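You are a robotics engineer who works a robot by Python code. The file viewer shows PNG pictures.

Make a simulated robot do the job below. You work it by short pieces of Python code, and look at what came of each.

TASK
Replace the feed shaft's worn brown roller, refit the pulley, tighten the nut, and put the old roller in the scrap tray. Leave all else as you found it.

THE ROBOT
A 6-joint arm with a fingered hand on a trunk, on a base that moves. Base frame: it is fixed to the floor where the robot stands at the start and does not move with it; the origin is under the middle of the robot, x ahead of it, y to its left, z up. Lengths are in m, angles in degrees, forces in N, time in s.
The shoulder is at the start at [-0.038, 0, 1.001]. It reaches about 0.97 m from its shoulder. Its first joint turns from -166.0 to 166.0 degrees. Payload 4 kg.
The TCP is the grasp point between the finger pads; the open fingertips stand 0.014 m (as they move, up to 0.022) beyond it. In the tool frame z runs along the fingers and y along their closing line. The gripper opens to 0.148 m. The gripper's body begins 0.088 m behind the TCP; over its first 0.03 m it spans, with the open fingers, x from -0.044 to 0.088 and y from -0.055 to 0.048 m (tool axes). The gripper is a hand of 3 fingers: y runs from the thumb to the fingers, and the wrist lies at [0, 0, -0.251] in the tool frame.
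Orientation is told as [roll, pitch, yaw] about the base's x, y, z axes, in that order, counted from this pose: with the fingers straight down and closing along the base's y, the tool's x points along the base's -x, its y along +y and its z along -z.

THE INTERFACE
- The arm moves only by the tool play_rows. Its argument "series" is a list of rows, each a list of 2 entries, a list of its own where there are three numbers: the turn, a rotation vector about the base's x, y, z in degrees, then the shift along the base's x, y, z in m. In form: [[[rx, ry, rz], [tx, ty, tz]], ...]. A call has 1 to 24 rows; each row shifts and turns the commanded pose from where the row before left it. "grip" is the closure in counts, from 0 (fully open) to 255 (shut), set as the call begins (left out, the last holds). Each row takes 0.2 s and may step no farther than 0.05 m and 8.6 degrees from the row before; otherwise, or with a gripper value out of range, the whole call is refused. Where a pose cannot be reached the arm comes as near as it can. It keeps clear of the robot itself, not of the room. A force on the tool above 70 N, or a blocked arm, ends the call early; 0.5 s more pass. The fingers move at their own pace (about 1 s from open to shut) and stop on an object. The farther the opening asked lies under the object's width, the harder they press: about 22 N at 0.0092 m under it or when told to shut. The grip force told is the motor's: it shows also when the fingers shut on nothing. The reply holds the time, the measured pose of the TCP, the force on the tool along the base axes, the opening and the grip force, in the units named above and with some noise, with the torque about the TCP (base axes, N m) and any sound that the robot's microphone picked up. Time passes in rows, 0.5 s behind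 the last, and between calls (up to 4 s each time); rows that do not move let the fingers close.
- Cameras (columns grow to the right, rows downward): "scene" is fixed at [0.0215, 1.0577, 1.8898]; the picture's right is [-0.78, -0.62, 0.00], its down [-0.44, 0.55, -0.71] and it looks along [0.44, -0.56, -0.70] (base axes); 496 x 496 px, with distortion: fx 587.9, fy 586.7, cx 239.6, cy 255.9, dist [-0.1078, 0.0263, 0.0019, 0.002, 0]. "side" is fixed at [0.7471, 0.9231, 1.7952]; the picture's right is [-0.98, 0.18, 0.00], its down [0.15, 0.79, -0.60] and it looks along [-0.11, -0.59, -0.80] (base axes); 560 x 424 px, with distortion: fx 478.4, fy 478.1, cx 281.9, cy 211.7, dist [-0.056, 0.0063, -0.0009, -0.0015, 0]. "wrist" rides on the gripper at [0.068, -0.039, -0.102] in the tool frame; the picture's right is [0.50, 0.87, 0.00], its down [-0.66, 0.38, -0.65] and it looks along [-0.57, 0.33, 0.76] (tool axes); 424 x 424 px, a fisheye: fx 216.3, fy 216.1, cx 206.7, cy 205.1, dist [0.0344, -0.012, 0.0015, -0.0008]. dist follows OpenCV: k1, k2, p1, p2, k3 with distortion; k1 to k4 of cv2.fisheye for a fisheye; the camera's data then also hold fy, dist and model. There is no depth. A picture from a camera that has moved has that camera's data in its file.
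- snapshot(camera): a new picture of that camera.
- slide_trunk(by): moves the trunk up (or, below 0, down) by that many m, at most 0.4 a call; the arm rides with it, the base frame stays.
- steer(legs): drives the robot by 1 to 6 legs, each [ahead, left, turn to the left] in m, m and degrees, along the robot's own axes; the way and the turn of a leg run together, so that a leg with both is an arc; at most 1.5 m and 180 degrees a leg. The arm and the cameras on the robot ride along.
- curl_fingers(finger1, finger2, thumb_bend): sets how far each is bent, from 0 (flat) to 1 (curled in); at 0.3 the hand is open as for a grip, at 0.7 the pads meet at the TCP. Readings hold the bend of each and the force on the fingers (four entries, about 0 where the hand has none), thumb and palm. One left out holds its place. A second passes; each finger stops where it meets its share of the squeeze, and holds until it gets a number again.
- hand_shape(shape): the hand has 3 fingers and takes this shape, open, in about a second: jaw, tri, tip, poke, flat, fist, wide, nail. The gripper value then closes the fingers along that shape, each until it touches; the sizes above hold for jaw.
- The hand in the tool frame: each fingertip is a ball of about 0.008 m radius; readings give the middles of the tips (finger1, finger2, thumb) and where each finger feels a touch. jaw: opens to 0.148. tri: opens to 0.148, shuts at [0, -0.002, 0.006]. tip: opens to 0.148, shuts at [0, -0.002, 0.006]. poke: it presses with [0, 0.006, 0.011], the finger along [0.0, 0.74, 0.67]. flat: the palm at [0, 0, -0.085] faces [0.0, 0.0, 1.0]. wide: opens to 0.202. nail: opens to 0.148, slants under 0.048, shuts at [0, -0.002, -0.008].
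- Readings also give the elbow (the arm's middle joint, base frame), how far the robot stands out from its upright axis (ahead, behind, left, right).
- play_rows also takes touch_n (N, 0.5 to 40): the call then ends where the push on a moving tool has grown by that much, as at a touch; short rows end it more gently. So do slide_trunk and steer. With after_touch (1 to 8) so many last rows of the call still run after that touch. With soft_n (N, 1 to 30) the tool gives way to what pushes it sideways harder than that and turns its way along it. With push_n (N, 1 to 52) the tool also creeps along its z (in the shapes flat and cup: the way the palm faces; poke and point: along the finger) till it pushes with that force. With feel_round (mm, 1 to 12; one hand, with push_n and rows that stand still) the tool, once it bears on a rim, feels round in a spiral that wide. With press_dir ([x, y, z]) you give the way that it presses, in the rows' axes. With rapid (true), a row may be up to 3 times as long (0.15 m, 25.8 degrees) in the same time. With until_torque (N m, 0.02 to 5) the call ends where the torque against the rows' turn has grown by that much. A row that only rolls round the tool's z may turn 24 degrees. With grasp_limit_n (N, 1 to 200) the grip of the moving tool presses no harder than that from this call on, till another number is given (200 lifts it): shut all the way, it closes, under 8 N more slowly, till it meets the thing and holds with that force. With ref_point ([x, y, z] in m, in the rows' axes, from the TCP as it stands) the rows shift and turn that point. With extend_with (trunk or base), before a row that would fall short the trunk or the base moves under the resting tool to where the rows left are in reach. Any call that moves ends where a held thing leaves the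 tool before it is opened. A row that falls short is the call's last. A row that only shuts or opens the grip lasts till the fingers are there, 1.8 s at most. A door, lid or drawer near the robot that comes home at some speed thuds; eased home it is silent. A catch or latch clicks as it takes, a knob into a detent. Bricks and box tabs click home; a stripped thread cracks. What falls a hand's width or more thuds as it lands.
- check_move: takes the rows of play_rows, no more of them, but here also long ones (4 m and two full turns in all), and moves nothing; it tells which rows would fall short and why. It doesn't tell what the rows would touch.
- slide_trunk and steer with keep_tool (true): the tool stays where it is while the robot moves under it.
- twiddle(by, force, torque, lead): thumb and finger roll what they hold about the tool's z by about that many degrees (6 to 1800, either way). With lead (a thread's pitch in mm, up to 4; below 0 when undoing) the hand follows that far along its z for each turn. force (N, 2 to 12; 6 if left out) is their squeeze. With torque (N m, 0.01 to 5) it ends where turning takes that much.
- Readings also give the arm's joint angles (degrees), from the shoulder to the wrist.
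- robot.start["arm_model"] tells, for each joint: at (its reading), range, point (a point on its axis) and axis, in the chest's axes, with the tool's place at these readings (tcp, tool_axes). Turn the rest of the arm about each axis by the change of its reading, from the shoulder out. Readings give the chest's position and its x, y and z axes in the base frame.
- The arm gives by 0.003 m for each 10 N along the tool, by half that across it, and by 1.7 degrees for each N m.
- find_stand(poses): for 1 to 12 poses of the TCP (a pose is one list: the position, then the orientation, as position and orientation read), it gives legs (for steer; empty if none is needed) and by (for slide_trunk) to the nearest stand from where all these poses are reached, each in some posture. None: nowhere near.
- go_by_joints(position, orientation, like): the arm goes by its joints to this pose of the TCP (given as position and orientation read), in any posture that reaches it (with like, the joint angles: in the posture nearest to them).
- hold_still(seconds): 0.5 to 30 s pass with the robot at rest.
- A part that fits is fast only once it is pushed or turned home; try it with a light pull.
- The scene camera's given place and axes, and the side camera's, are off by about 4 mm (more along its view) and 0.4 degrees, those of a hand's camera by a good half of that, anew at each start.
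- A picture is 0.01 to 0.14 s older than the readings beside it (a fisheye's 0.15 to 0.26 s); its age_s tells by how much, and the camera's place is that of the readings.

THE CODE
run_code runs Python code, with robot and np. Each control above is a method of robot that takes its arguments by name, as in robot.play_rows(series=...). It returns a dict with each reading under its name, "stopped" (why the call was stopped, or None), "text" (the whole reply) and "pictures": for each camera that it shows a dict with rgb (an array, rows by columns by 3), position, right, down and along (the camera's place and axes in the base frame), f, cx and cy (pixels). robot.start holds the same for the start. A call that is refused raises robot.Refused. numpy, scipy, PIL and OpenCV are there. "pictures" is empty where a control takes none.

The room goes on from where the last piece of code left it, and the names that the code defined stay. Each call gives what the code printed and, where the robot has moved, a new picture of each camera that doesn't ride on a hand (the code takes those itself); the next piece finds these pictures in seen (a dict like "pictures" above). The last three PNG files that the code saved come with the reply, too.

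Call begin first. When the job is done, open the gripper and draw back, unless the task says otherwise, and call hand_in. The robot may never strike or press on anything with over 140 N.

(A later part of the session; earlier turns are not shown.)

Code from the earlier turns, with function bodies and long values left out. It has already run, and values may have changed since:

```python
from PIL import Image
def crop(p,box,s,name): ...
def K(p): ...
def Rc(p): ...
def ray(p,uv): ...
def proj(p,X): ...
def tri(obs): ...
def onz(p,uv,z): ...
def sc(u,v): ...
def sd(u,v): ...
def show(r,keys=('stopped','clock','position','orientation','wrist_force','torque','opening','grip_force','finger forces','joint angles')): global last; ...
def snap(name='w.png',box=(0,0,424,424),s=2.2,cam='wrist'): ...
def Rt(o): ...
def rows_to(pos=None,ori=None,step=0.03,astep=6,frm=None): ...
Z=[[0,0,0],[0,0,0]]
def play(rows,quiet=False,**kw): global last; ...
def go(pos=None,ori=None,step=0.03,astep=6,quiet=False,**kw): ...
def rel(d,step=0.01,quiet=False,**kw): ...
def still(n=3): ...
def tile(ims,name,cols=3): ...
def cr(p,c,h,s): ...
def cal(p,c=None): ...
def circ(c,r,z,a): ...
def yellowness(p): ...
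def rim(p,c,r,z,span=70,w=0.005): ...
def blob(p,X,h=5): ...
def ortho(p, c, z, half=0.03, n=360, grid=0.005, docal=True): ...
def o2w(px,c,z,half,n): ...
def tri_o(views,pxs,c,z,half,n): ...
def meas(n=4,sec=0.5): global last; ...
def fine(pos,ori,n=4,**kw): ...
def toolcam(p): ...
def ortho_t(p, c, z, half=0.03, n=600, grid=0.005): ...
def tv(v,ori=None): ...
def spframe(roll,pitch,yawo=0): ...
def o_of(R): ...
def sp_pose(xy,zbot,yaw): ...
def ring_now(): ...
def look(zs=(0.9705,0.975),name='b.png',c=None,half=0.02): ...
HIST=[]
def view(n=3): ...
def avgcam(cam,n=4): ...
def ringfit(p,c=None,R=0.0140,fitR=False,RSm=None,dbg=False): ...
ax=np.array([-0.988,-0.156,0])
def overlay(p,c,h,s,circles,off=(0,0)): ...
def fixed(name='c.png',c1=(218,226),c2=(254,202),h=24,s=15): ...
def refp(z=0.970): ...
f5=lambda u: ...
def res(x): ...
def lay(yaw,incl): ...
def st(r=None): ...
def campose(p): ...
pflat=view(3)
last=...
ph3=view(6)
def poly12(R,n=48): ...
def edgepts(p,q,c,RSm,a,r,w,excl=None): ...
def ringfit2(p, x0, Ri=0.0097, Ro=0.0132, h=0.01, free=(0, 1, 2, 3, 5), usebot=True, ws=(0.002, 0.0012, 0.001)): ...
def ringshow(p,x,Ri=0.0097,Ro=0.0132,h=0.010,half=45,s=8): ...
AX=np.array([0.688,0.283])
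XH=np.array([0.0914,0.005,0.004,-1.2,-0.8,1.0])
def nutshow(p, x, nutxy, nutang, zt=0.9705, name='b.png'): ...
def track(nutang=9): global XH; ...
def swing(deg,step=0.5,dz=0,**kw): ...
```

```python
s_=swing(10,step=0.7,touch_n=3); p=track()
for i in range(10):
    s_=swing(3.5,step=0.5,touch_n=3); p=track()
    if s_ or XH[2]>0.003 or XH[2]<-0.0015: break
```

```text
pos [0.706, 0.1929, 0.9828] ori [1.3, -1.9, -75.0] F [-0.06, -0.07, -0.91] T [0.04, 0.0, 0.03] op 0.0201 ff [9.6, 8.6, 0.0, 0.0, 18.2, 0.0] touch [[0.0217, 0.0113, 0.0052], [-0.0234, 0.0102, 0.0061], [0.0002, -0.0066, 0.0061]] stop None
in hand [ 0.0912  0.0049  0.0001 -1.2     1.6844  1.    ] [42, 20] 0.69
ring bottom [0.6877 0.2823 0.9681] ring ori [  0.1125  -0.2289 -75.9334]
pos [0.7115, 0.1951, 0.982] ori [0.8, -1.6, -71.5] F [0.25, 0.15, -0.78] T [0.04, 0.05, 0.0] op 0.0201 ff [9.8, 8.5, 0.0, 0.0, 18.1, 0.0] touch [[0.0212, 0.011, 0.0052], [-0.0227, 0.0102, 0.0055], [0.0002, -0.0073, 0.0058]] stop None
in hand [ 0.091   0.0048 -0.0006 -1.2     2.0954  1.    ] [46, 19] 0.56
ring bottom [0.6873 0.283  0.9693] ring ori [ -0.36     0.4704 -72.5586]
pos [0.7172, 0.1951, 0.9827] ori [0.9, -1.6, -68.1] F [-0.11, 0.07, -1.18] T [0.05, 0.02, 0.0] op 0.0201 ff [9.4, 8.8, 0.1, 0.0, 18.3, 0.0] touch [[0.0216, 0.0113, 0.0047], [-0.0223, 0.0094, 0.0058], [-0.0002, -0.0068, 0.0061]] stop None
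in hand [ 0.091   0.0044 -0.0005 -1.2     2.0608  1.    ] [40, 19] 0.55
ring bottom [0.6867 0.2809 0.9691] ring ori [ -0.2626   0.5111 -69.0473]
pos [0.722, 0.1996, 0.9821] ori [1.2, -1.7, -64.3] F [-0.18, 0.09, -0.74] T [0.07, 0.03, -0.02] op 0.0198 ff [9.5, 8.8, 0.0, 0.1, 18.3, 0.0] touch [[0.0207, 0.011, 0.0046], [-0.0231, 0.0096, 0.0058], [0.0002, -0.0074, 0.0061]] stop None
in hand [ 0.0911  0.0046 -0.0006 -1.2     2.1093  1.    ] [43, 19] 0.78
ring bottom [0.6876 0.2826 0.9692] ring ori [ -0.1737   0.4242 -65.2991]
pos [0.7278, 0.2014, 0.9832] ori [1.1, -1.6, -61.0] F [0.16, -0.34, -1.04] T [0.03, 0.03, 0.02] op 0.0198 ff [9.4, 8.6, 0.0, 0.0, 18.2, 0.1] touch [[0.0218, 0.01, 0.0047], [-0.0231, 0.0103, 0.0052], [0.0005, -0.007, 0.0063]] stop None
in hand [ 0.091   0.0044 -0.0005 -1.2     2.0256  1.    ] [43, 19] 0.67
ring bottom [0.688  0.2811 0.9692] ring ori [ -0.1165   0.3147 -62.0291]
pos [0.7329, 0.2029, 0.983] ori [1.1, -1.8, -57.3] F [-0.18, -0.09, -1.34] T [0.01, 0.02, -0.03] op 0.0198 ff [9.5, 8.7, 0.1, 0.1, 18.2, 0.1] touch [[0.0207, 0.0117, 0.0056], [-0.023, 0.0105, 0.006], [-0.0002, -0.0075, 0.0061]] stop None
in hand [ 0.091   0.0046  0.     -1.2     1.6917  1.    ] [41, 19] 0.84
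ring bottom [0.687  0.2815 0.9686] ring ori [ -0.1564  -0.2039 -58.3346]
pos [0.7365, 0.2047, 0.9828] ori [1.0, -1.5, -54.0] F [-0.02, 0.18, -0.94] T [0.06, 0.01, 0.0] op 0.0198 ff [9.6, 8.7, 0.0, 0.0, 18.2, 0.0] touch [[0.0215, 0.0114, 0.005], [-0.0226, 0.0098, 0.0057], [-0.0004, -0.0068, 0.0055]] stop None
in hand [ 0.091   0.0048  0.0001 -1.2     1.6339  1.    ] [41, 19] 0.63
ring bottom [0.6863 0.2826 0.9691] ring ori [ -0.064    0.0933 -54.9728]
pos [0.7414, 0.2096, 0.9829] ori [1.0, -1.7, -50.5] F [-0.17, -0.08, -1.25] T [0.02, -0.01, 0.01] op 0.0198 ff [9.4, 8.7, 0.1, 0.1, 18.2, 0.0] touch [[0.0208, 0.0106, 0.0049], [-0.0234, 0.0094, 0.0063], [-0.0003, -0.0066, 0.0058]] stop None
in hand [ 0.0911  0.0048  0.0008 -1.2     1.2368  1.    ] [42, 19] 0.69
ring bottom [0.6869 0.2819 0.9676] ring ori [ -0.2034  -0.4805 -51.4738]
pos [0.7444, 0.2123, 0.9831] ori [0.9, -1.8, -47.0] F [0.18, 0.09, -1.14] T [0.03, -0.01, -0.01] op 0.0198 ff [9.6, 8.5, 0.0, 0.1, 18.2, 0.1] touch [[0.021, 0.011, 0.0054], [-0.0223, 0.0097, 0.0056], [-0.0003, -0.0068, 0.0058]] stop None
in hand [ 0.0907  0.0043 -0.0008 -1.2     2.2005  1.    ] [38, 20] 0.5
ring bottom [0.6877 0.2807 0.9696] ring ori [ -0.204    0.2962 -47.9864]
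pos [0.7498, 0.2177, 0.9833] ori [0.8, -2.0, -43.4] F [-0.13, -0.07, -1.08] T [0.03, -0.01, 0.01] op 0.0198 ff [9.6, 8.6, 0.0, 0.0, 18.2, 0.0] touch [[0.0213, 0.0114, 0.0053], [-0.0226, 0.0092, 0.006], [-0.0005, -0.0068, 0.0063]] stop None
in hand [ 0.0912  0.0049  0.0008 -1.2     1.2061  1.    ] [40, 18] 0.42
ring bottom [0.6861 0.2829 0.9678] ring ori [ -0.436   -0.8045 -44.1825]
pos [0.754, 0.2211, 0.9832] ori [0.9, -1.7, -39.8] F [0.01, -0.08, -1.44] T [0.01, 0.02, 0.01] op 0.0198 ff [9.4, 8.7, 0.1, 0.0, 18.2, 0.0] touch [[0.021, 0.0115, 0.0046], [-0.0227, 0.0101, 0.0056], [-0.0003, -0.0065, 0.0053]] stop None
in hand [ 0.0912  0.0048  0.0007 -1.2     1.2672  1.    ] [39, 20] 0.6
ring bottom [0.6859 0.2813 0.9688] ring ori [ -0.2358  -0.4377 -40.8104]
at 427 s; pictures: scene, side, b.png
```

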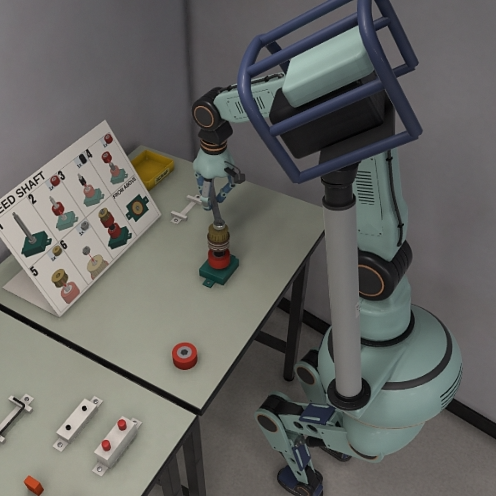

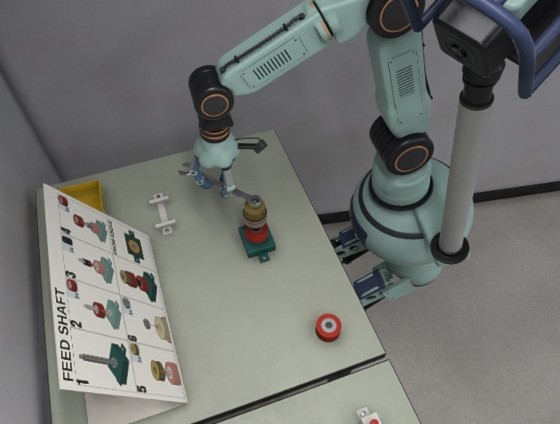

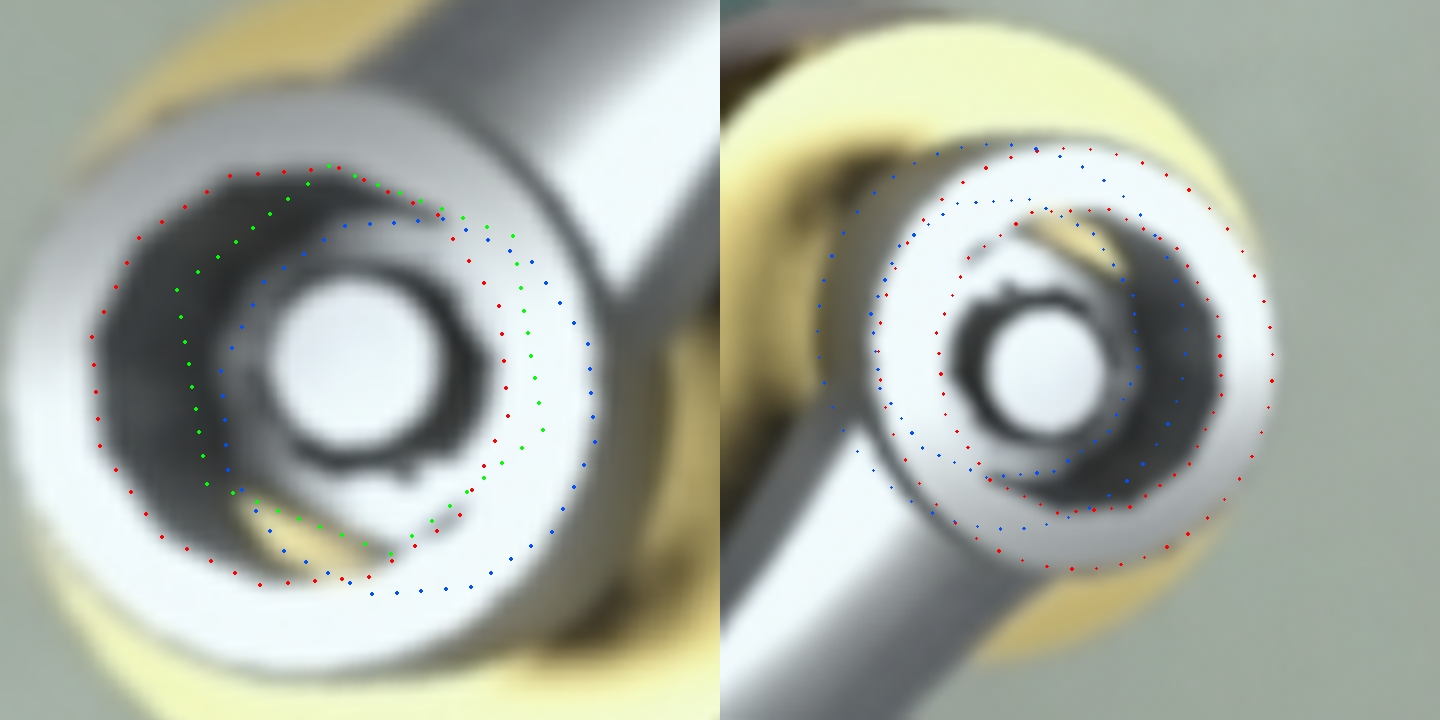

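```python
for i,h_ in enumerate(HIST): print(i,h_['tcp'],h_['ori'],end=' | ')
idx=[i for i,h_ in enumerate(HIST) if 0.77<h_['tcp'][0]<0.785 and h_['tcp'][2]<0.837 and abs(h_['ori'][0])<1]
print(idx)
def enh(im,lo=40,hi=170): return Image.fromarray(np.clip((np.array(im).astype(float)-lo)/(hi-lo)*255,0,255).astype(np.uint8))
a0,a1=HIST[idx[0]],HIST[idx[1]]
tile([enh(ortho_t(a0,[0.092,-0.003],a0['tcp'][2]-0.830,0.018,720,0.002)),enh(ortho_t(a1,[0.090,0.003],a1['tcp'][2]-0.830,0.018,720,0.002)),enh(ortho_t(pflat,[0.092,-0.004],0.006,0.018,720,0.002)),enh(ortho_t(ph3,[0.0914,0.005],0.004,0.018,720,0.002))],'a.png',2)
```

```text
0 [0.708  0.1917 0.9726] [ -6.9  -5.  -80.7] | 1 [0.7077 0.1903 0.998 ] [ -6.9  -5.  -80.7] | 2 [0.9151 0.1569 0.8558] [ -8.3  -8.3 -81.7] | 3 [0.9147 0.1582 0.8577] [ -0.4  -0.3 -82.1] | 4 [0.9143 0.1583 0.8408] [ -0.7   0.1 -82.6] | 5 [0.9117 0.1575 0.8407] [  0.    0.  -82.6] | 6 [0.9116 0.1575 0.8408] [  0.    0.  -82.6] | 7 [0.9117 0.1575 0.841 ] [  0.   -0.1 -82.6] | 8 [0.9117 0.1575 0.8404] [  0.    0.  -82.6] | 9 [0.8404 0.1209 0.9508] [  0.2   0.  -82.1] | 10 [0.6989 0.1942 0.9889] [  1.7   0.1 -77.6] | 11 [0.6992 0.1936 0.9749] [  1.7   0.5 -77.6] | 12 [0.7001 0.1949 0.9815] [  1.3  -3.8 -77.4] | 13 [0.7001 0.1949 0.9814] [  1.3  -3.7 -77.4] | 14 [0.6987 0.1927 0.9791] [  1.5  -5.9 -77.4] | 15 [0.7918 0.1397 0.8876] [-38.1 -23.4 -52.4] | 16 [0.7891 0.1397 0.8496] [-38.  -23.5 -52.3] | 17 [0.7892 0.1395 0.8494] [-38.  -23.4 -52.4] | 18 [0.7893 0.1383 0.8489] [-27.3 -18.9 -58.2] | 19 [0.7891 0.1347 0.8465] [-18.  -13.1 -62.2] | 20 [0.7891 0.1331 0.8434] [ -8.6  -6.8 -65.7] | 21 [0.7888 0.1317 0.8395] [ -0.2  -0.2 -68.2] | 22 [0.7895 0.1314 0.8476] [ -0.2  -0.2 -68.2] | 23 [0.7763 0.135  0.8357] [  0.2   0.  -71.4] | 24 [0.7747 0.1347 0.8355]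 [  0.2  -0.1 -71.4] | 25 [0.7749 0.1353 0.8741] [  0.2   0.  -71.4] | 26 [0.7749 0.1353 0.8741] [  0.2   0.  -71.4] | 27 [0.7749 0.1353 0.8741] [  0.2   0.  -71.4] | 28 [0.7749 0.1353 0.8741] [  0.2   0.  -71.4] | 29 [0.7828 0.1348 0.8458] [  0.   -0.1 -72.9] | 30 [0.7823 0.1343 0.8226] [  0.   -0.1 -72.9] | 31 [0.7728 0.1331 0.8192] [  0.1  -0.1 -70.1] | 32 [0.7724 0.132  0.8208] [  0.1  -0.1 -70.2] | 33 [0.7721 0.1316 0.8206] [  0.1  -0.2 -70.1] | 34 [0.7719 0.132  0.8271] [  0.1  -0.2 -70.1] | 35 [0.7735 0.133  0.8359] [  0.1  -0.1 -70.1] | 36 [0.7723 0.1328 0.8589] [  0.1  -0.1 -70.1] | 37 [0.9175 0.1576 0.869 ] [  0.    0.1 -83.8] | 38 [0.9168 0.1574 0.8348] [ -0.1   0.  -83.8] | 39 [0.9167 0.1564 0.8674] [ -0.1   0.  -83.8] | 40 [0.6885 0.2834 1.0046] [ -0.2   0.1 -51.1] | 41 [0.6887 0.2828 0.9779] [ -0.2   0.1 -51.1] | 42 [0.6886 0.2829 0.978 ] [ -0.2   0.1 -51.1] | 43 [0.6875 0.2822 0.9822] [  0.1   0.  -27.4] | 44 [0.6873 0.2831 1.0062] [  0.2  -0.1 -27.3] | 45 [0.9119 0.1585 0.8612] [  0.    2.  -85.6] | 46 [0.9144 0.1586 0.8418] [  0.    2.  -85.6] | 47 [0.9139 0.1584 0.8405] [  0.    2.  -85.6] | 48 [0.8404 0.1202 0.9492] [ -0.2   1.6 -82.9] | 49 [0.6986 0.1922 0.9928] [  1.2  -0.6 -80.3] | 50 [0.6989 0.1913 0.9885] [  1.2  -0.6 -79.8] | 51 [0.6977 0.1922 0.9857] [  1.2  -0.6 -79.8] | 52 [0.6982 0.1917 0.9842] [  1.3  -0.6 -79.9] | 53 [0.6983 0.1904 0.9811] [  1.2  -0.5 -79.7] | 54 [0.6987 0.1917 0.9816] [  0.9  -0.9 -79.9] | 55 [0.6976 0.192  0.9828] [  1.2  -1.6 -80. ] | 56 [0.7028 0.1932 0.9833] [  0.9  -1.5 -77.4] | 57 [0.7082 0.193  0.9835] [  1.   -1.6 -75. ] | 58 [0.6951 0.1925 0.9834] [  1.   -1.8 -82.4] | 59 [0.6911 0.1919 0.9824] [  1.3  -1.9 -84.7] | 60 [0.706  0.1929 0.9828] [  1.3  -1.9 -75. ] | 61 [0.7115 0.1951 0.982 ] [  0.8  -1.6 -71.5] | 62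 [0.7172 0.1951 0.9827] [  0.9  -1.6 -68.1] | 63 [0.722  0.1996 0.9821] [  1.2  -1.7 -64.3] | 64 [0.7278 0.2014 0.9832] [  1.1  -1.6 -61. ] | 65 [0.7329 0.2029 0.983 ] [  1.1  -1.8 -57.3] | 66 [0.7365 0.2047 0.9828] [  1.   -1.5 -54. ] | 67 [0.7414 0.2096 0.9829] [  1.   -1.7 -50.5] | 68 [0.7444 0.2123 0.9831] [  0.9  -1.8 -47. ] | 69 [0.7498 0.2177 0.9833] [  0.8  -2.  -43.4] | 70 [0.754  0.2211 0.9832] [  0.9  -1.7 -39.8] | [23, 24, 30, 31, 32, 33, 34, 35]
at 427 s; pictures: a.png
```

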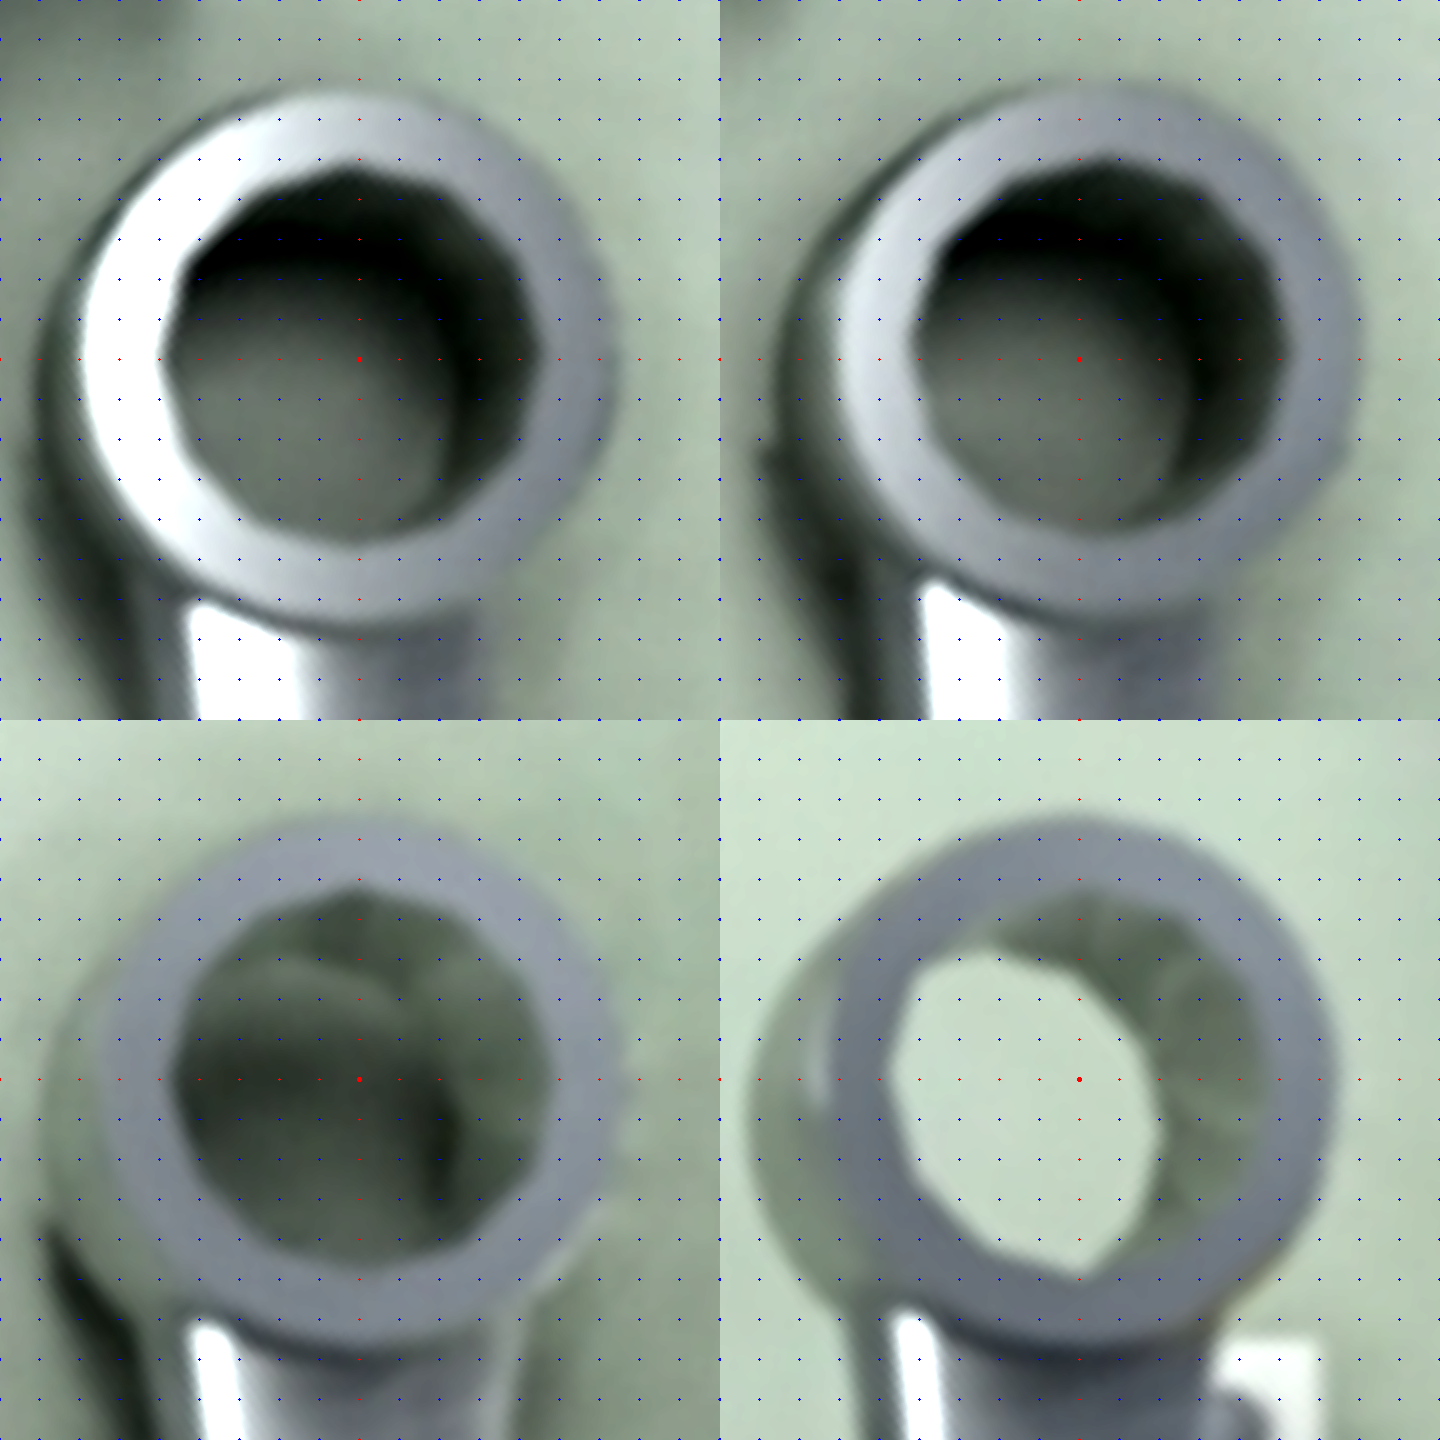

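```python
RH=0.0108
def hop(dx,dy,dyaw=0,dz=0,up=0.004):
    ref=Rt(last['orientation'])@np.array([XH[0],XH[1],XH[2]+0.008])
    n=max(2,int(abs(dyaw)/2))
    rows=[[[0,0,0],[0,0,up]]]+[[[0,0,dyaw/n],[dx/n,dy/n,0]]]*n+[Z]+[[[0,0,0],[0,0,(dz-up)/4]]]*4+[Z]*4
    play(rows,ref_point=ref.tolist(),quiet=True); st()
hop(0.0018,0.001,-10.2,-0.001); p=track()
```

```text
pos [0.7437, 0.2105, 0.9828] ori [1.1, -1.6, -49.7] F [0.16, 0.11, -1.19] T [0.06, -0.01, 0.01] op 0.0198 ff [9.7, 8.6, 0.0, 0.0, 18.3, 0.0] touch [[0.0209, 0.0116, 0.0048], [-0.0232, 0.0099, 0.0066], [-0.0007, -0.007, 0.0058]] stop None
in hand [ 0.0913  0.0052  0.0008 -1.2     1.2144  1.    ] [43, 20] 0.41
ring bottom [0.6899 0.2836 0.9669] ring ori [ -0.0853  -0.3269 -50.8745]
at 430 s; pictures: scene, side, b.png
```

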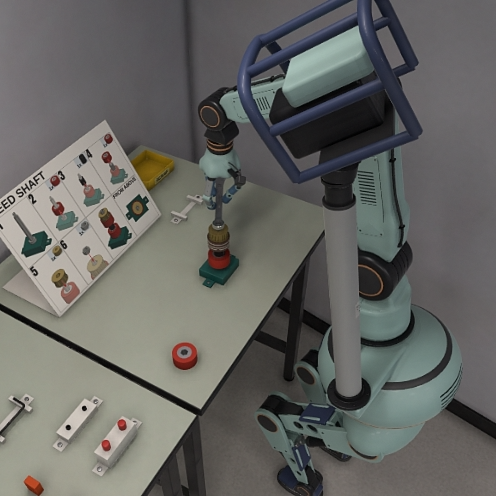

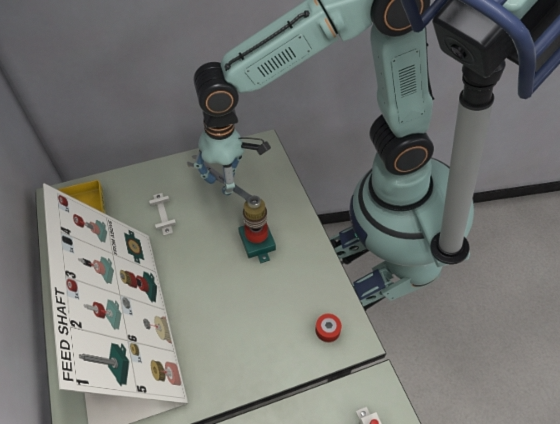

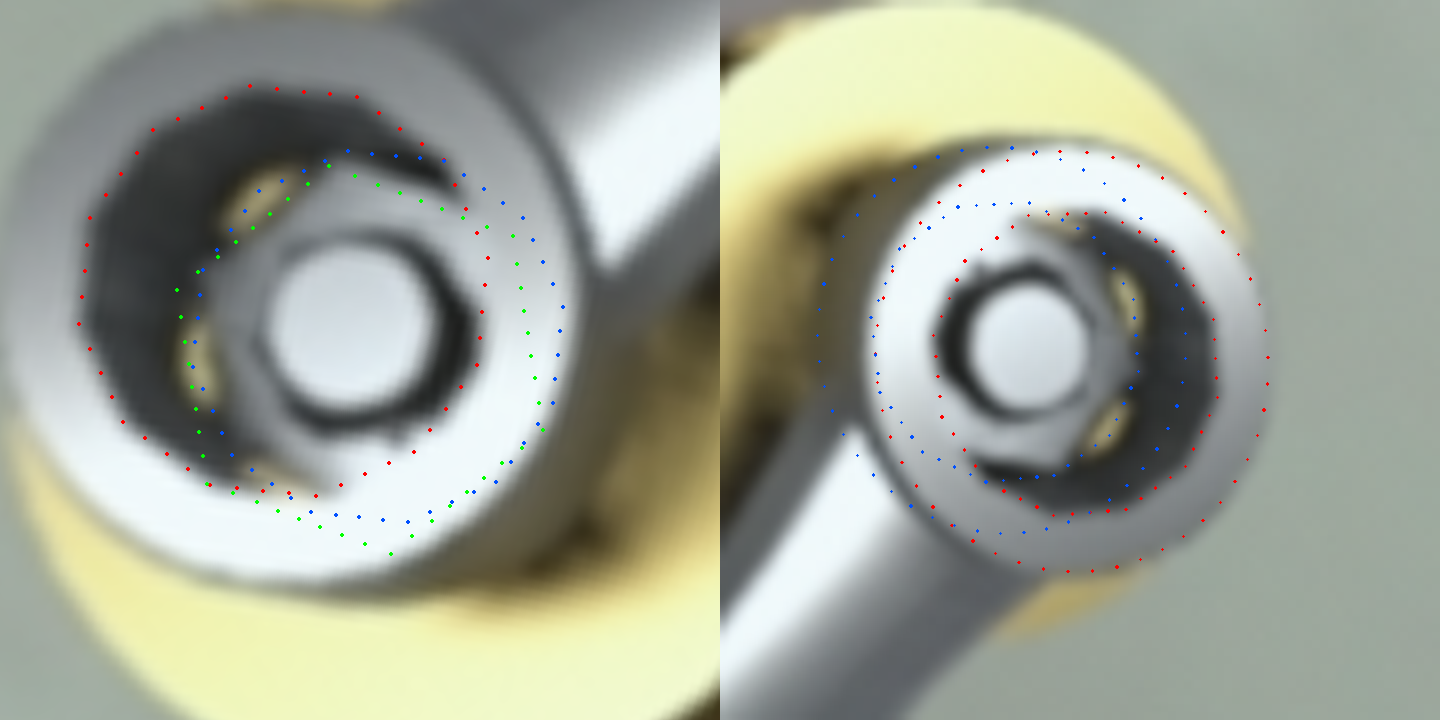

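```python
for i in range(4):
    r=play([[[0,0,0],[0,0,-0.001]]]*2+[Z]*4,quiet=True); st()
    p=track()
    if XH[2]<-0.0015: break
fixed()
```

```text
pos [0.7436, 0.2103, 0.979] ori [1.1, -1.6, -49.7] F [0.03, 0.32, -1.32] T [0.0, -0.01, -0.02] op 0.0198 ff [9.7, 8.6, 0.0, 0.0, 18.1, 0.0] touch [[0.0208, 0.0116, 0.0049], [-0.0233, 0.0095, 0.0057], [0.0003, -0.0063, 0.0064]] stop None
in hand [ 0.0915  0.0055  0.002  -1.2     0.4703  1.    ] [45, 20] 0.66
ring bottom [0.6891 0.2829 0.9638] ring ori [ -0.0102  -1.1434 -50.8049]
pos [0.7441, 0.2108, 0.9766] ori [1.1, -1.6, -49.7] F [-0.41, 0.4, -1.11] T [0.0, 0.03, 0.07] op 0.0198 ff [9.6, 8.7, 0.0, 0.0, 18.2, 0.1] touch [[0.0211, 0.0108, 0.0047], [-0.0231, 0.0103, 0.0067], [0.0004, -0.0068, 0.006]] stop None
in hand [ 0.0913  0.0051  0.0015 -1.2     0.7748  1.    ] [40, 20] 0.52
ring bottom [0.6884 0.2826 0.9628] ring ori [ -0.0687  -0.8857 -50.771 ]
pos [0.7438, 0.2104, 0.9748] ori [1.1, -1.6, -49.7] F [0.07, 0.05, -1.46] T [-0.01, 0.02, 0.01] op 0.0198 ff [9.3, 8.7, 0.0, 0.0, 18.2, 0.0] touch [[0.0205, 0.011, 0.0058], [-0.0237, 0.0104, 0.0055], [0.0005, -0.007, 0.0052]] stop None
in hand [ 0.091   0.0044  0.0004 -1.2     1.4723  1.    ] [44, 20] 0.52
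ring bottom [0.6879 0.2818 0.962 ] ring ori [ -0.1177  -0.1783 -50.8055]
pos [0.7443, 0.2106, 0.9751] ori [1.1, -1.6, -49.7] F [-0.21, 0.2, -1.24] T [0.05, 0.03, 0.02] op 0.0198 ff [9.5, 8.8, 0.1, 0.1, 18.2, 0.1] touch [[0.0209, 0.0108, 0.0046], [-0.0228, 0.0094, 0.0057], [-0.0001, -0.0065, 0.0057]] stop None
in hand [ 0.091   0.0044 -0.     -1.2     1.7449  1.    ] [46, 19] 0.59
ring bottom [0.6898 0.2822 0.9618] ring ori [ -0.0258   0.1866 -50.8603]
at 435 s; pictures: scene, side, b.png, c.png
```

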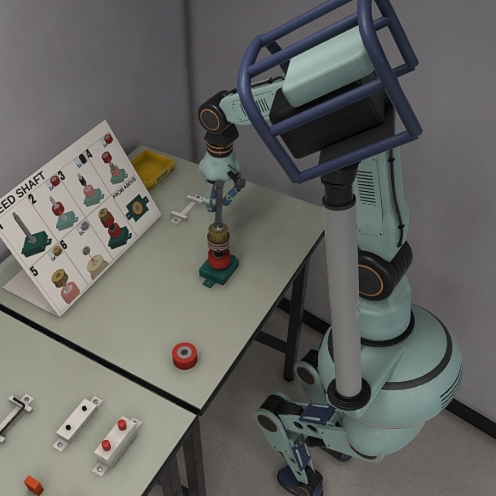

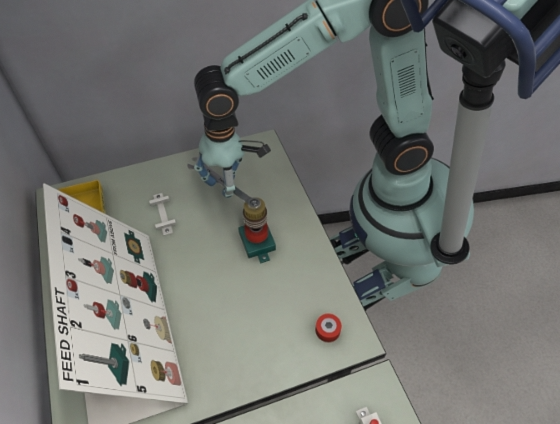

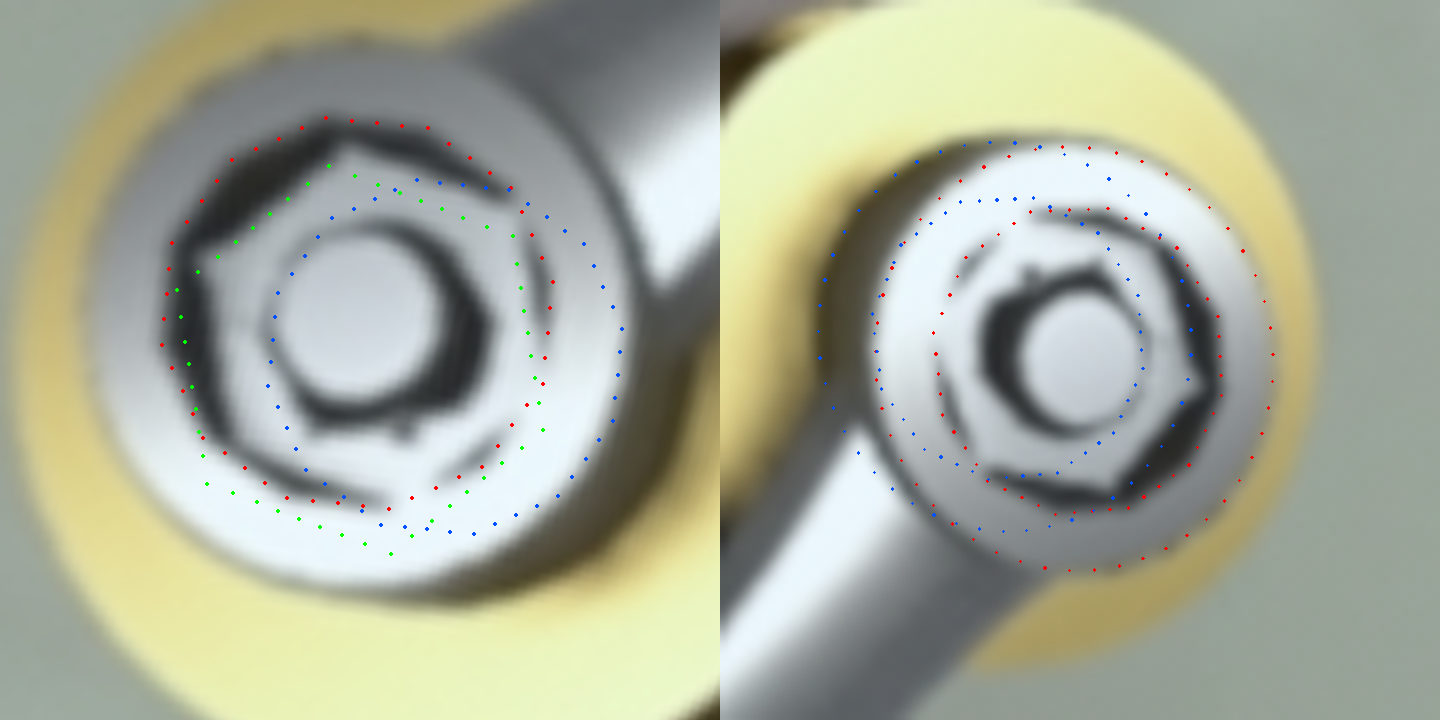

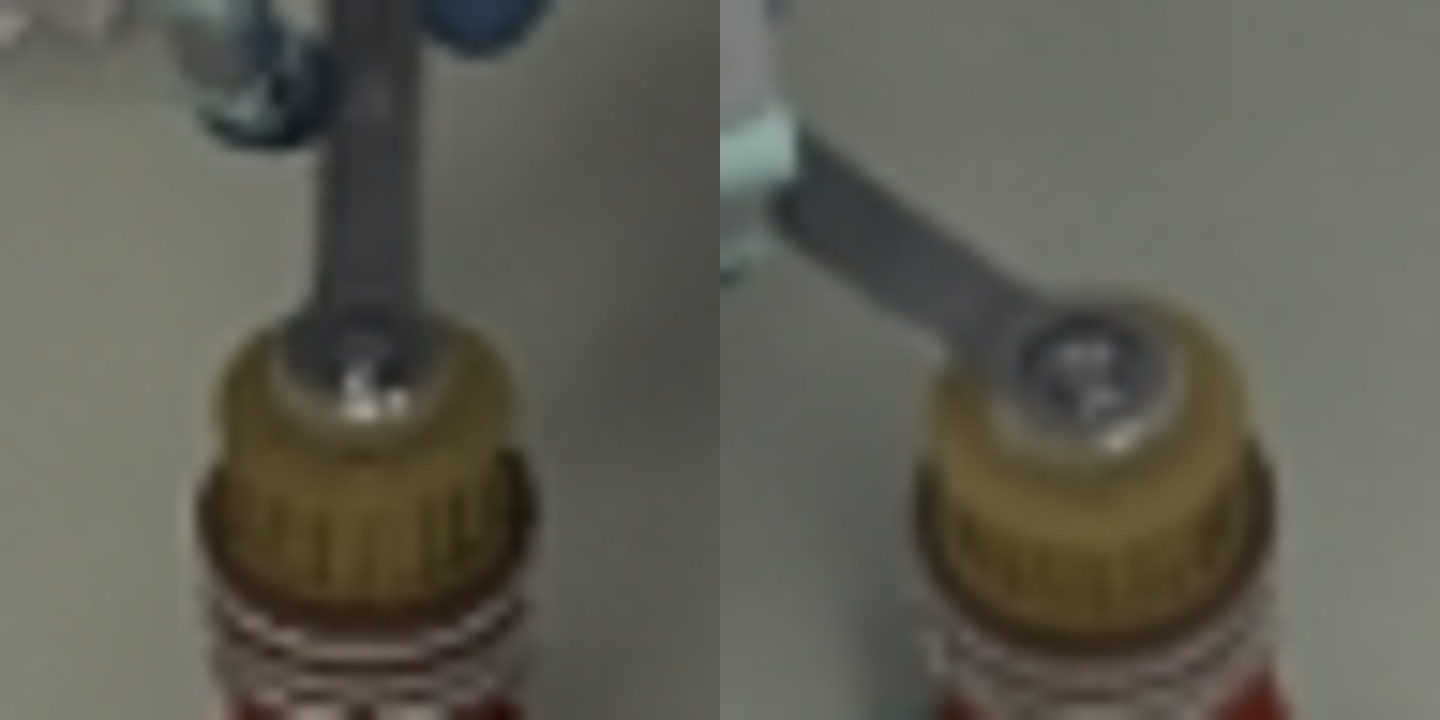

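```python
def nut_torque():
    F=np.array(last.get('mean force',last['wrist_force'])); rr=np.array(last['position'])[:2]-AX
    u=rr/np.linalg.norm(rr)
    return round(rr[0]*F[1]-rr[1]*F[0]+last['torque'][2],2), 'radial',round(F[:2]@u,2),'Fz',F[2]
PIV=Rt(last['orientation']).T@(np.array([0.6882,0.2826,0.968])-np.array(last['position']))
PIV=np.array([0.091,0.0046,0.005])
def turn(deg,step=0.5,**kw):
    n=max(1,int(round(abs(deg)/step))); ref=Rt(last['orientation'])@PIV
    r=play([[[0,0,deg/n],[0,0,0]]]*n+[Z]*3,ref_point=ref.tolist(),quiet=True,**kw)
    print('yaw',r['orientation'][2],'Tnut',nut_torque(),'Tz',r['torque'],'ff',r['finger forces'],'touch',r.get('touch'),r['stopped'])
    for l in r['text'].split('\n'):
        if 'sound' in l.lower() or 'click' in l.lower() or 'crack' in l.lower(): print('>>',l)
    return r
for i in range(5):
    r=turn(2); 
    if r['stopped'] or abs(nut_torque()[0])>0.9: break
p=view(3)
tile([ortho(p,AX,0.9715,0.018,720,0),ortho_t(p,[0.0,-0.005],0.003,0.12,720,0.01)],'b.png',2)
```

```text
yaw -48.0 Tnut (np.float64(-0.03), 'radial', np.float64(-0.27), 'Fz', np.float64(-1.44)) Tz [0.03, 0.04, -0.04] ff [9.6, 8.5, 0.0, 0.0, 18.4, 0.0] touch [[0.0215, 0.0116, 0.0044], [-0.0231, 0.0104, 0.0053], [-0.0009, -0.0072, 0.0065]] None
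yaw -46.3 Tnut (np.float64(-0.22), 'radial', np.float64(-0.55), 'Fz', np.float64(-1.59)) Tz [-0.03, 0.07, -0.06] ff [9.1, 7.8, 0.0, 0.0, 19.1, 0.1] touch [[0.0197, 0.0112, 0.0048], [-0.023, 0.01, 0.0063], [-0.0002, -0.008, 0.0068]] None
yaw -44.3 Tnut (np.float64(-0.53), 'radial', np.float64(-0.77), 'Fz', np.float64(-1.04)) Tz [-0.03, 0.13, -0.05] ff [8.5, 6.7, 0.0, 0.0, 20.6, 0.1] touch [[0.0198, 0.0103, 0.0055], [-0.0232, 0.008, 0.0058], [0.0006, -0.0087, 0.0065]] None
yaw -42.1 Tnut (np.float64(-0.82), 'radial', np.float64(-1.75), 'Fz', np.float64(-1.27)) Tz [-0.11, 0.13, -0.1] ff [8.0, 5.9, 0.0, 0.0, 21.5, 0.0] touch [[0.0204, 0.0096, 0.005], [-0.0225, 0.0076, 0.0059], [0.0005, -0.0105, 0.007]] None
yaw -40.1 Tnut (np.float64(-0.82), 'radial', np.float64(-2.12), 'Fz', np.float64(-0.37)) Tz [-0.04, 0.13, -0.11] ff [8.1, 6.0, 0.1, 0.0, 21.6, 0.1] touch [[0.02, 0.0109, 0.0049], [-0.0233, 0.0075, 0.0063], [0.0001, -0.0091, 0.007]] None
at 443 s; pictures: scene, side, b.png
```

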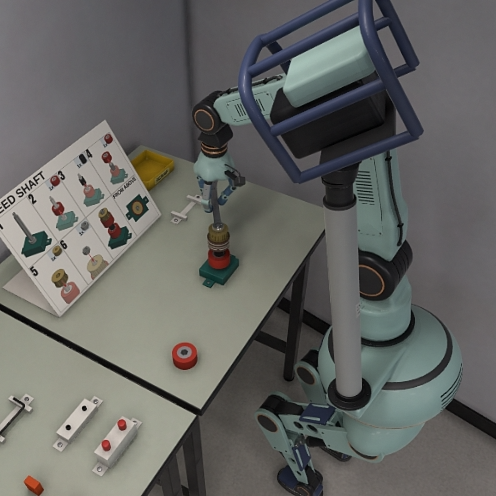

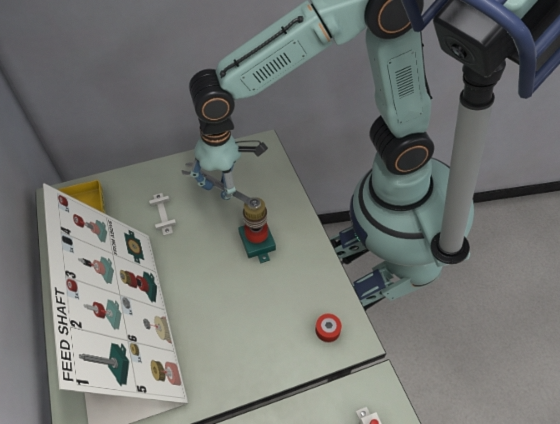

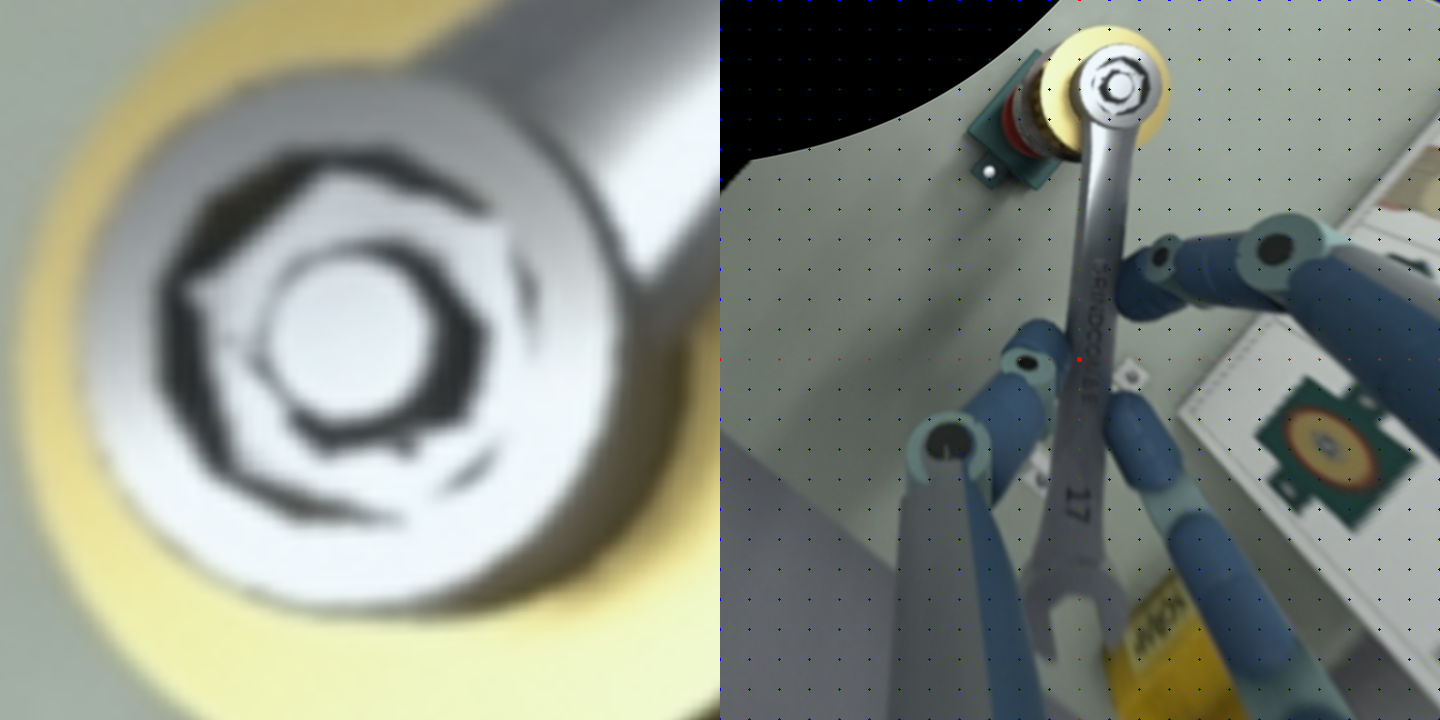

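```python
for i in range(10):
    r=turn(4,step=0.7)
    if r['stopped'] or abs(nut_torque()[0])>1.4 or abs(nut_torque()[2])>4 or abs(nut_torque()[0])<0.06: break
p=view(3)
tile([ortho(p,AX,0.9715,0.018,720,0),ortho_t(p,[0.0,-0.005],0.003,0.12,720,0.01)],'b.png',2)
```

```text
yaw -36.2 Tnut (np.float64(-0.7), 'radial', np.float64(-1.02), 'Fz', np.float64(-0.45)) Tz [-0.07, 0.13, -0.09] ff [8.4, 6.7, 0.1, 0.0, 21.0, 0.1] touch [[0.0194, 0.0103, 0.0052], [-0.0229, 0.0064, 0.0062], [-0.0001, -0.0095, 0.0068]] None
yaw -32.1 Tnut (np.float64(-0.6), 'radial', np.float64(-2.35), 'Fz', np.float64(-0.61)) Tz [-0.06, 0.07, -0.08] ff [8.8, 6.5, 0.0, 0.0, 21.2, 0.0] touch [[0.0203, 0.0097, 0.0049], [-0.0238, 0.0069, 0.0054], [0.0003, -0.01, 0.0069]] None
yaw -28.1 Tnut (np.float64(-0.41), 'radial', np.float64(-1.19), 'Fz', np.float64(-0.79)) Tz [-0.03, 0.11, -0.05] ff [8.8, 7.3, 0.0, 0.0, 19.6, 0.0] touch [[0.0198, 0.0102, 0.0052], [-0.0222, 0.007, 0.006], [-0.0004, -0.0094, 0.0076]] None
yaw -24.1 Tnut (np.float64(-0.25), 'radial', np.float64(-2.62), 'Fz', np.float64(-1.19)) Tz [-0.01, 0.04, 0.01] ff [8.5, 7.4, 0.0, 0.0, 18.7, 0.0] touch [[0.0205, 0.0101, 0.0057], [-0.0222, 0.0066, 0.0061], [0.0002, -0.0087, 0.0067]] None
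yaw -20.2 Tnut (np.float64(-0.04), 'radial', np.float64(-1.71), 'Fz', np.float64(-0.4)) Tz [0.01, 0.05, -0.02] ff [9.1, 8.0, 0.1, 0.0, 17.5, 0.0] touch [[0.0197, 0.0102, 0.0047], [-0.0219, 0.0083, 0.0058], [0.0004, -0.0088, 0.0066]] None
at 452 s; pictures: scene, side, b.png
```

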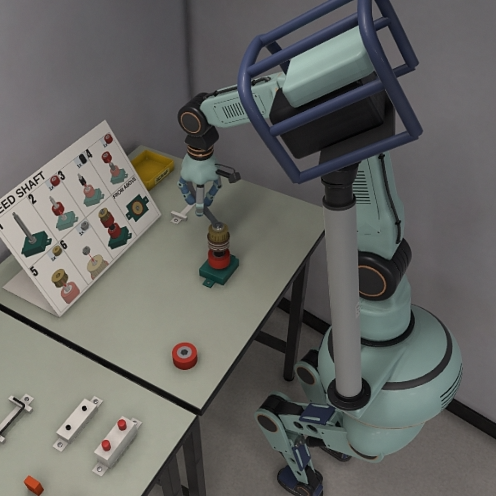

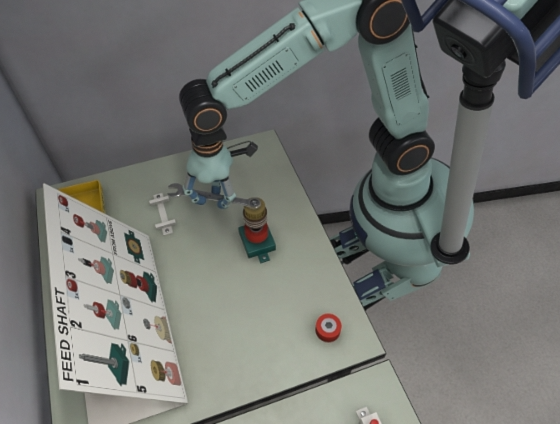

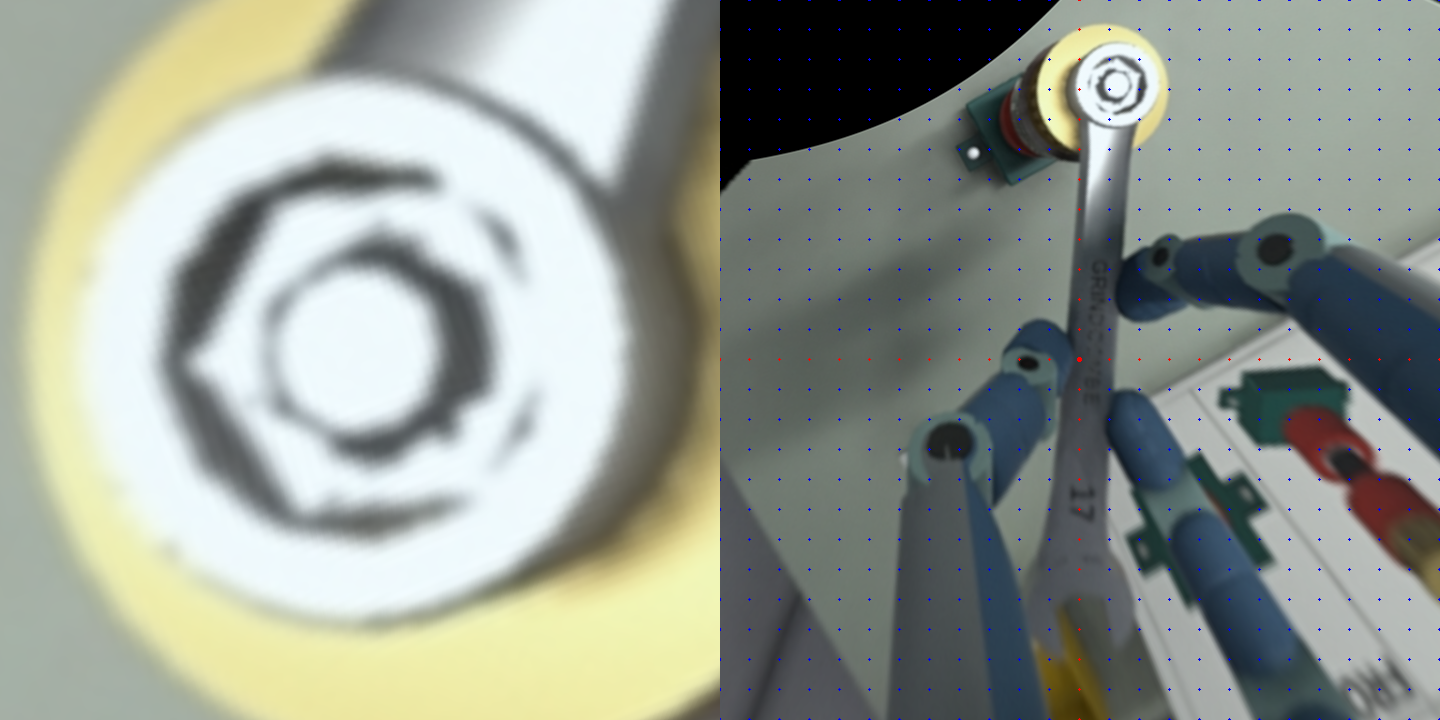

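```python
r=turn(8,step=0.7); r=turn(6,step=0.7); r=turn(-2,step=0.7)
XH=np.array([0.091,0.008,0.001,-1.2,1.2,3.5])
for i in range(8):
    F=np.array(last['mean force']); d=np.clip(F[:2]*0.0003,-0.0007,0.0007)
    r=play([[[0,0,0],[d[0]/2,d[1]/2,0.001]]]*2+[Z]*4,quiet=True); st()
    p=track(50)
    if XH[2]>0.007: break
```

```text
yaw -12.2 Tnut (np.float64(0.01), 'radial', np.float64(0.28), 'Fz', np.float64(-0.94)) Tz [0.01, 0.01, -0.04] ff [9.5, 7.8, 0.1, 0.0, 17.0, 0.0] touch [[0.0196, 0.0102, 0.0048], [-0.0213, 0.0078, 0.0058], [-0.0002, -0.0094, 0.007]] None
yaw -6.2 Tnut (np.float64(-0.03), 'radial', np.float64(-0.07), 'Fz', np.float64(-0.93)) Tz [0.01, -0.01, -0.03] ff [9.3, 7.7, 0.1, 0.0, 16.9, 0.0] touch [[0.0204, 0.0098, 0.0057], [-0.0219, 0.0082, 0.0065], [-0.0002, -0.0082, 0.0068]] None
yaw -7.6 Tnut (np.float64(-0.02), 'radial', np.float64(-0.53), 'Fz', np.float64(-1.18)) Tz [0.01, 0.04, -0.05] ff [9.2, 7.8, 0.0, 0.0, 16.9, 0.0] touch [[0.0203, 0.0097, 0.0043], [-0.0221, 0.0083, 0.0059], [-0.0004, -0.0093, 0.0068]] None
pos [0.7783, 0.2664, 0.975] ori [0.9, -1.6, -7.6] F [-0.17, 0.17, -1.36] T [-0.04, -0.01, -0.03] op 0.0202 ff [9.1, 7.8, 0.1, 0.0, 16.7, 0.0] touch [[0.0205, 0.0096, 0.0047], [-0.0232, 0.0085, 0.0066], [0.0002, -0.0094, 0.0079]] stop None
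in hand [ 0.0885  0.0069 -0.0036 -1.2     4.0112  3.5   ] [31, 15] 1.66
ring bottom [0.6906 0.2862 0.9664] ring ori [ -0.5313   2.3299 -11.2426]
pos [0.7783, 0.2665, 0.9779] ori [0.9, -1.6, -7.6] F [-0.43, 0.14, -1.6] T [0.01, 0.02, 0.01] op 0.0202 ff [9.2, 8.0, 0.1, 0.1, 16.9, 0.0] touch [[0.0207, 0.0099, 0.0047], [-0.0223, 0.0092, 0.0058], [-0.0003, -0.0093, 0.0076]] stop None
in hand [ 0.087   0.0057 -0.0036 -1.2     3.9988  3.5   ] [25, 15] 1.5
ring bottom [0.6915 0.2839 0.968 ] ring ori [ -0.5517   2.2857 -11.1262]
pos [0.7784, 0.2673, 0.9797] ori [0.9, -1.6, -7.6] F [-0.16, 0.2, -1.44] T [-0.02, 0.0, -0.02] op 0.0198 ff [8.9, 8.0, 0.0, 0.0, 17.0, 0.0] touch [[0.0208, 0.0101, 0.0047], [-0.0223, 0.0073, 0.0063], [-0.0001, -0.0089, 0.0069]] stop None
in hand [ 0.0878  0.0101  0.0066 -1.2    -2.4095  3.5   ] [28, 13] 1.03
ring bottom [0.6935 0.2877 0.9606] ring ori [ -0.1608  -4.1304 -11.1177]
pos [0.7778, 0.2666, 0.9822] ori [0.9, -1.6, -7.6] F [-0.21, 0.39, -1.48] T [0.01, 0.01, -0.03] op 0.0198 ff [8.8, 8.2, 0.0, 0.0, 17.0, 0.1] touch [[0.0199, 0.0096, 0.0048], [-0.0223, 0.0082, 0.0059], [0.0001, -0.0092, 0.0066]] stop None
in hand [ 0.0872  0.0106  0.0107 -1.2    -4.9928  3.5   ] [34, 13] 1.0
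ring bottom [0.6949 0.2888 0.9575] ring ori [ -0.0243  -6.6318 -11.1543]
at 464 s; pictures: scene, side, b.png
```

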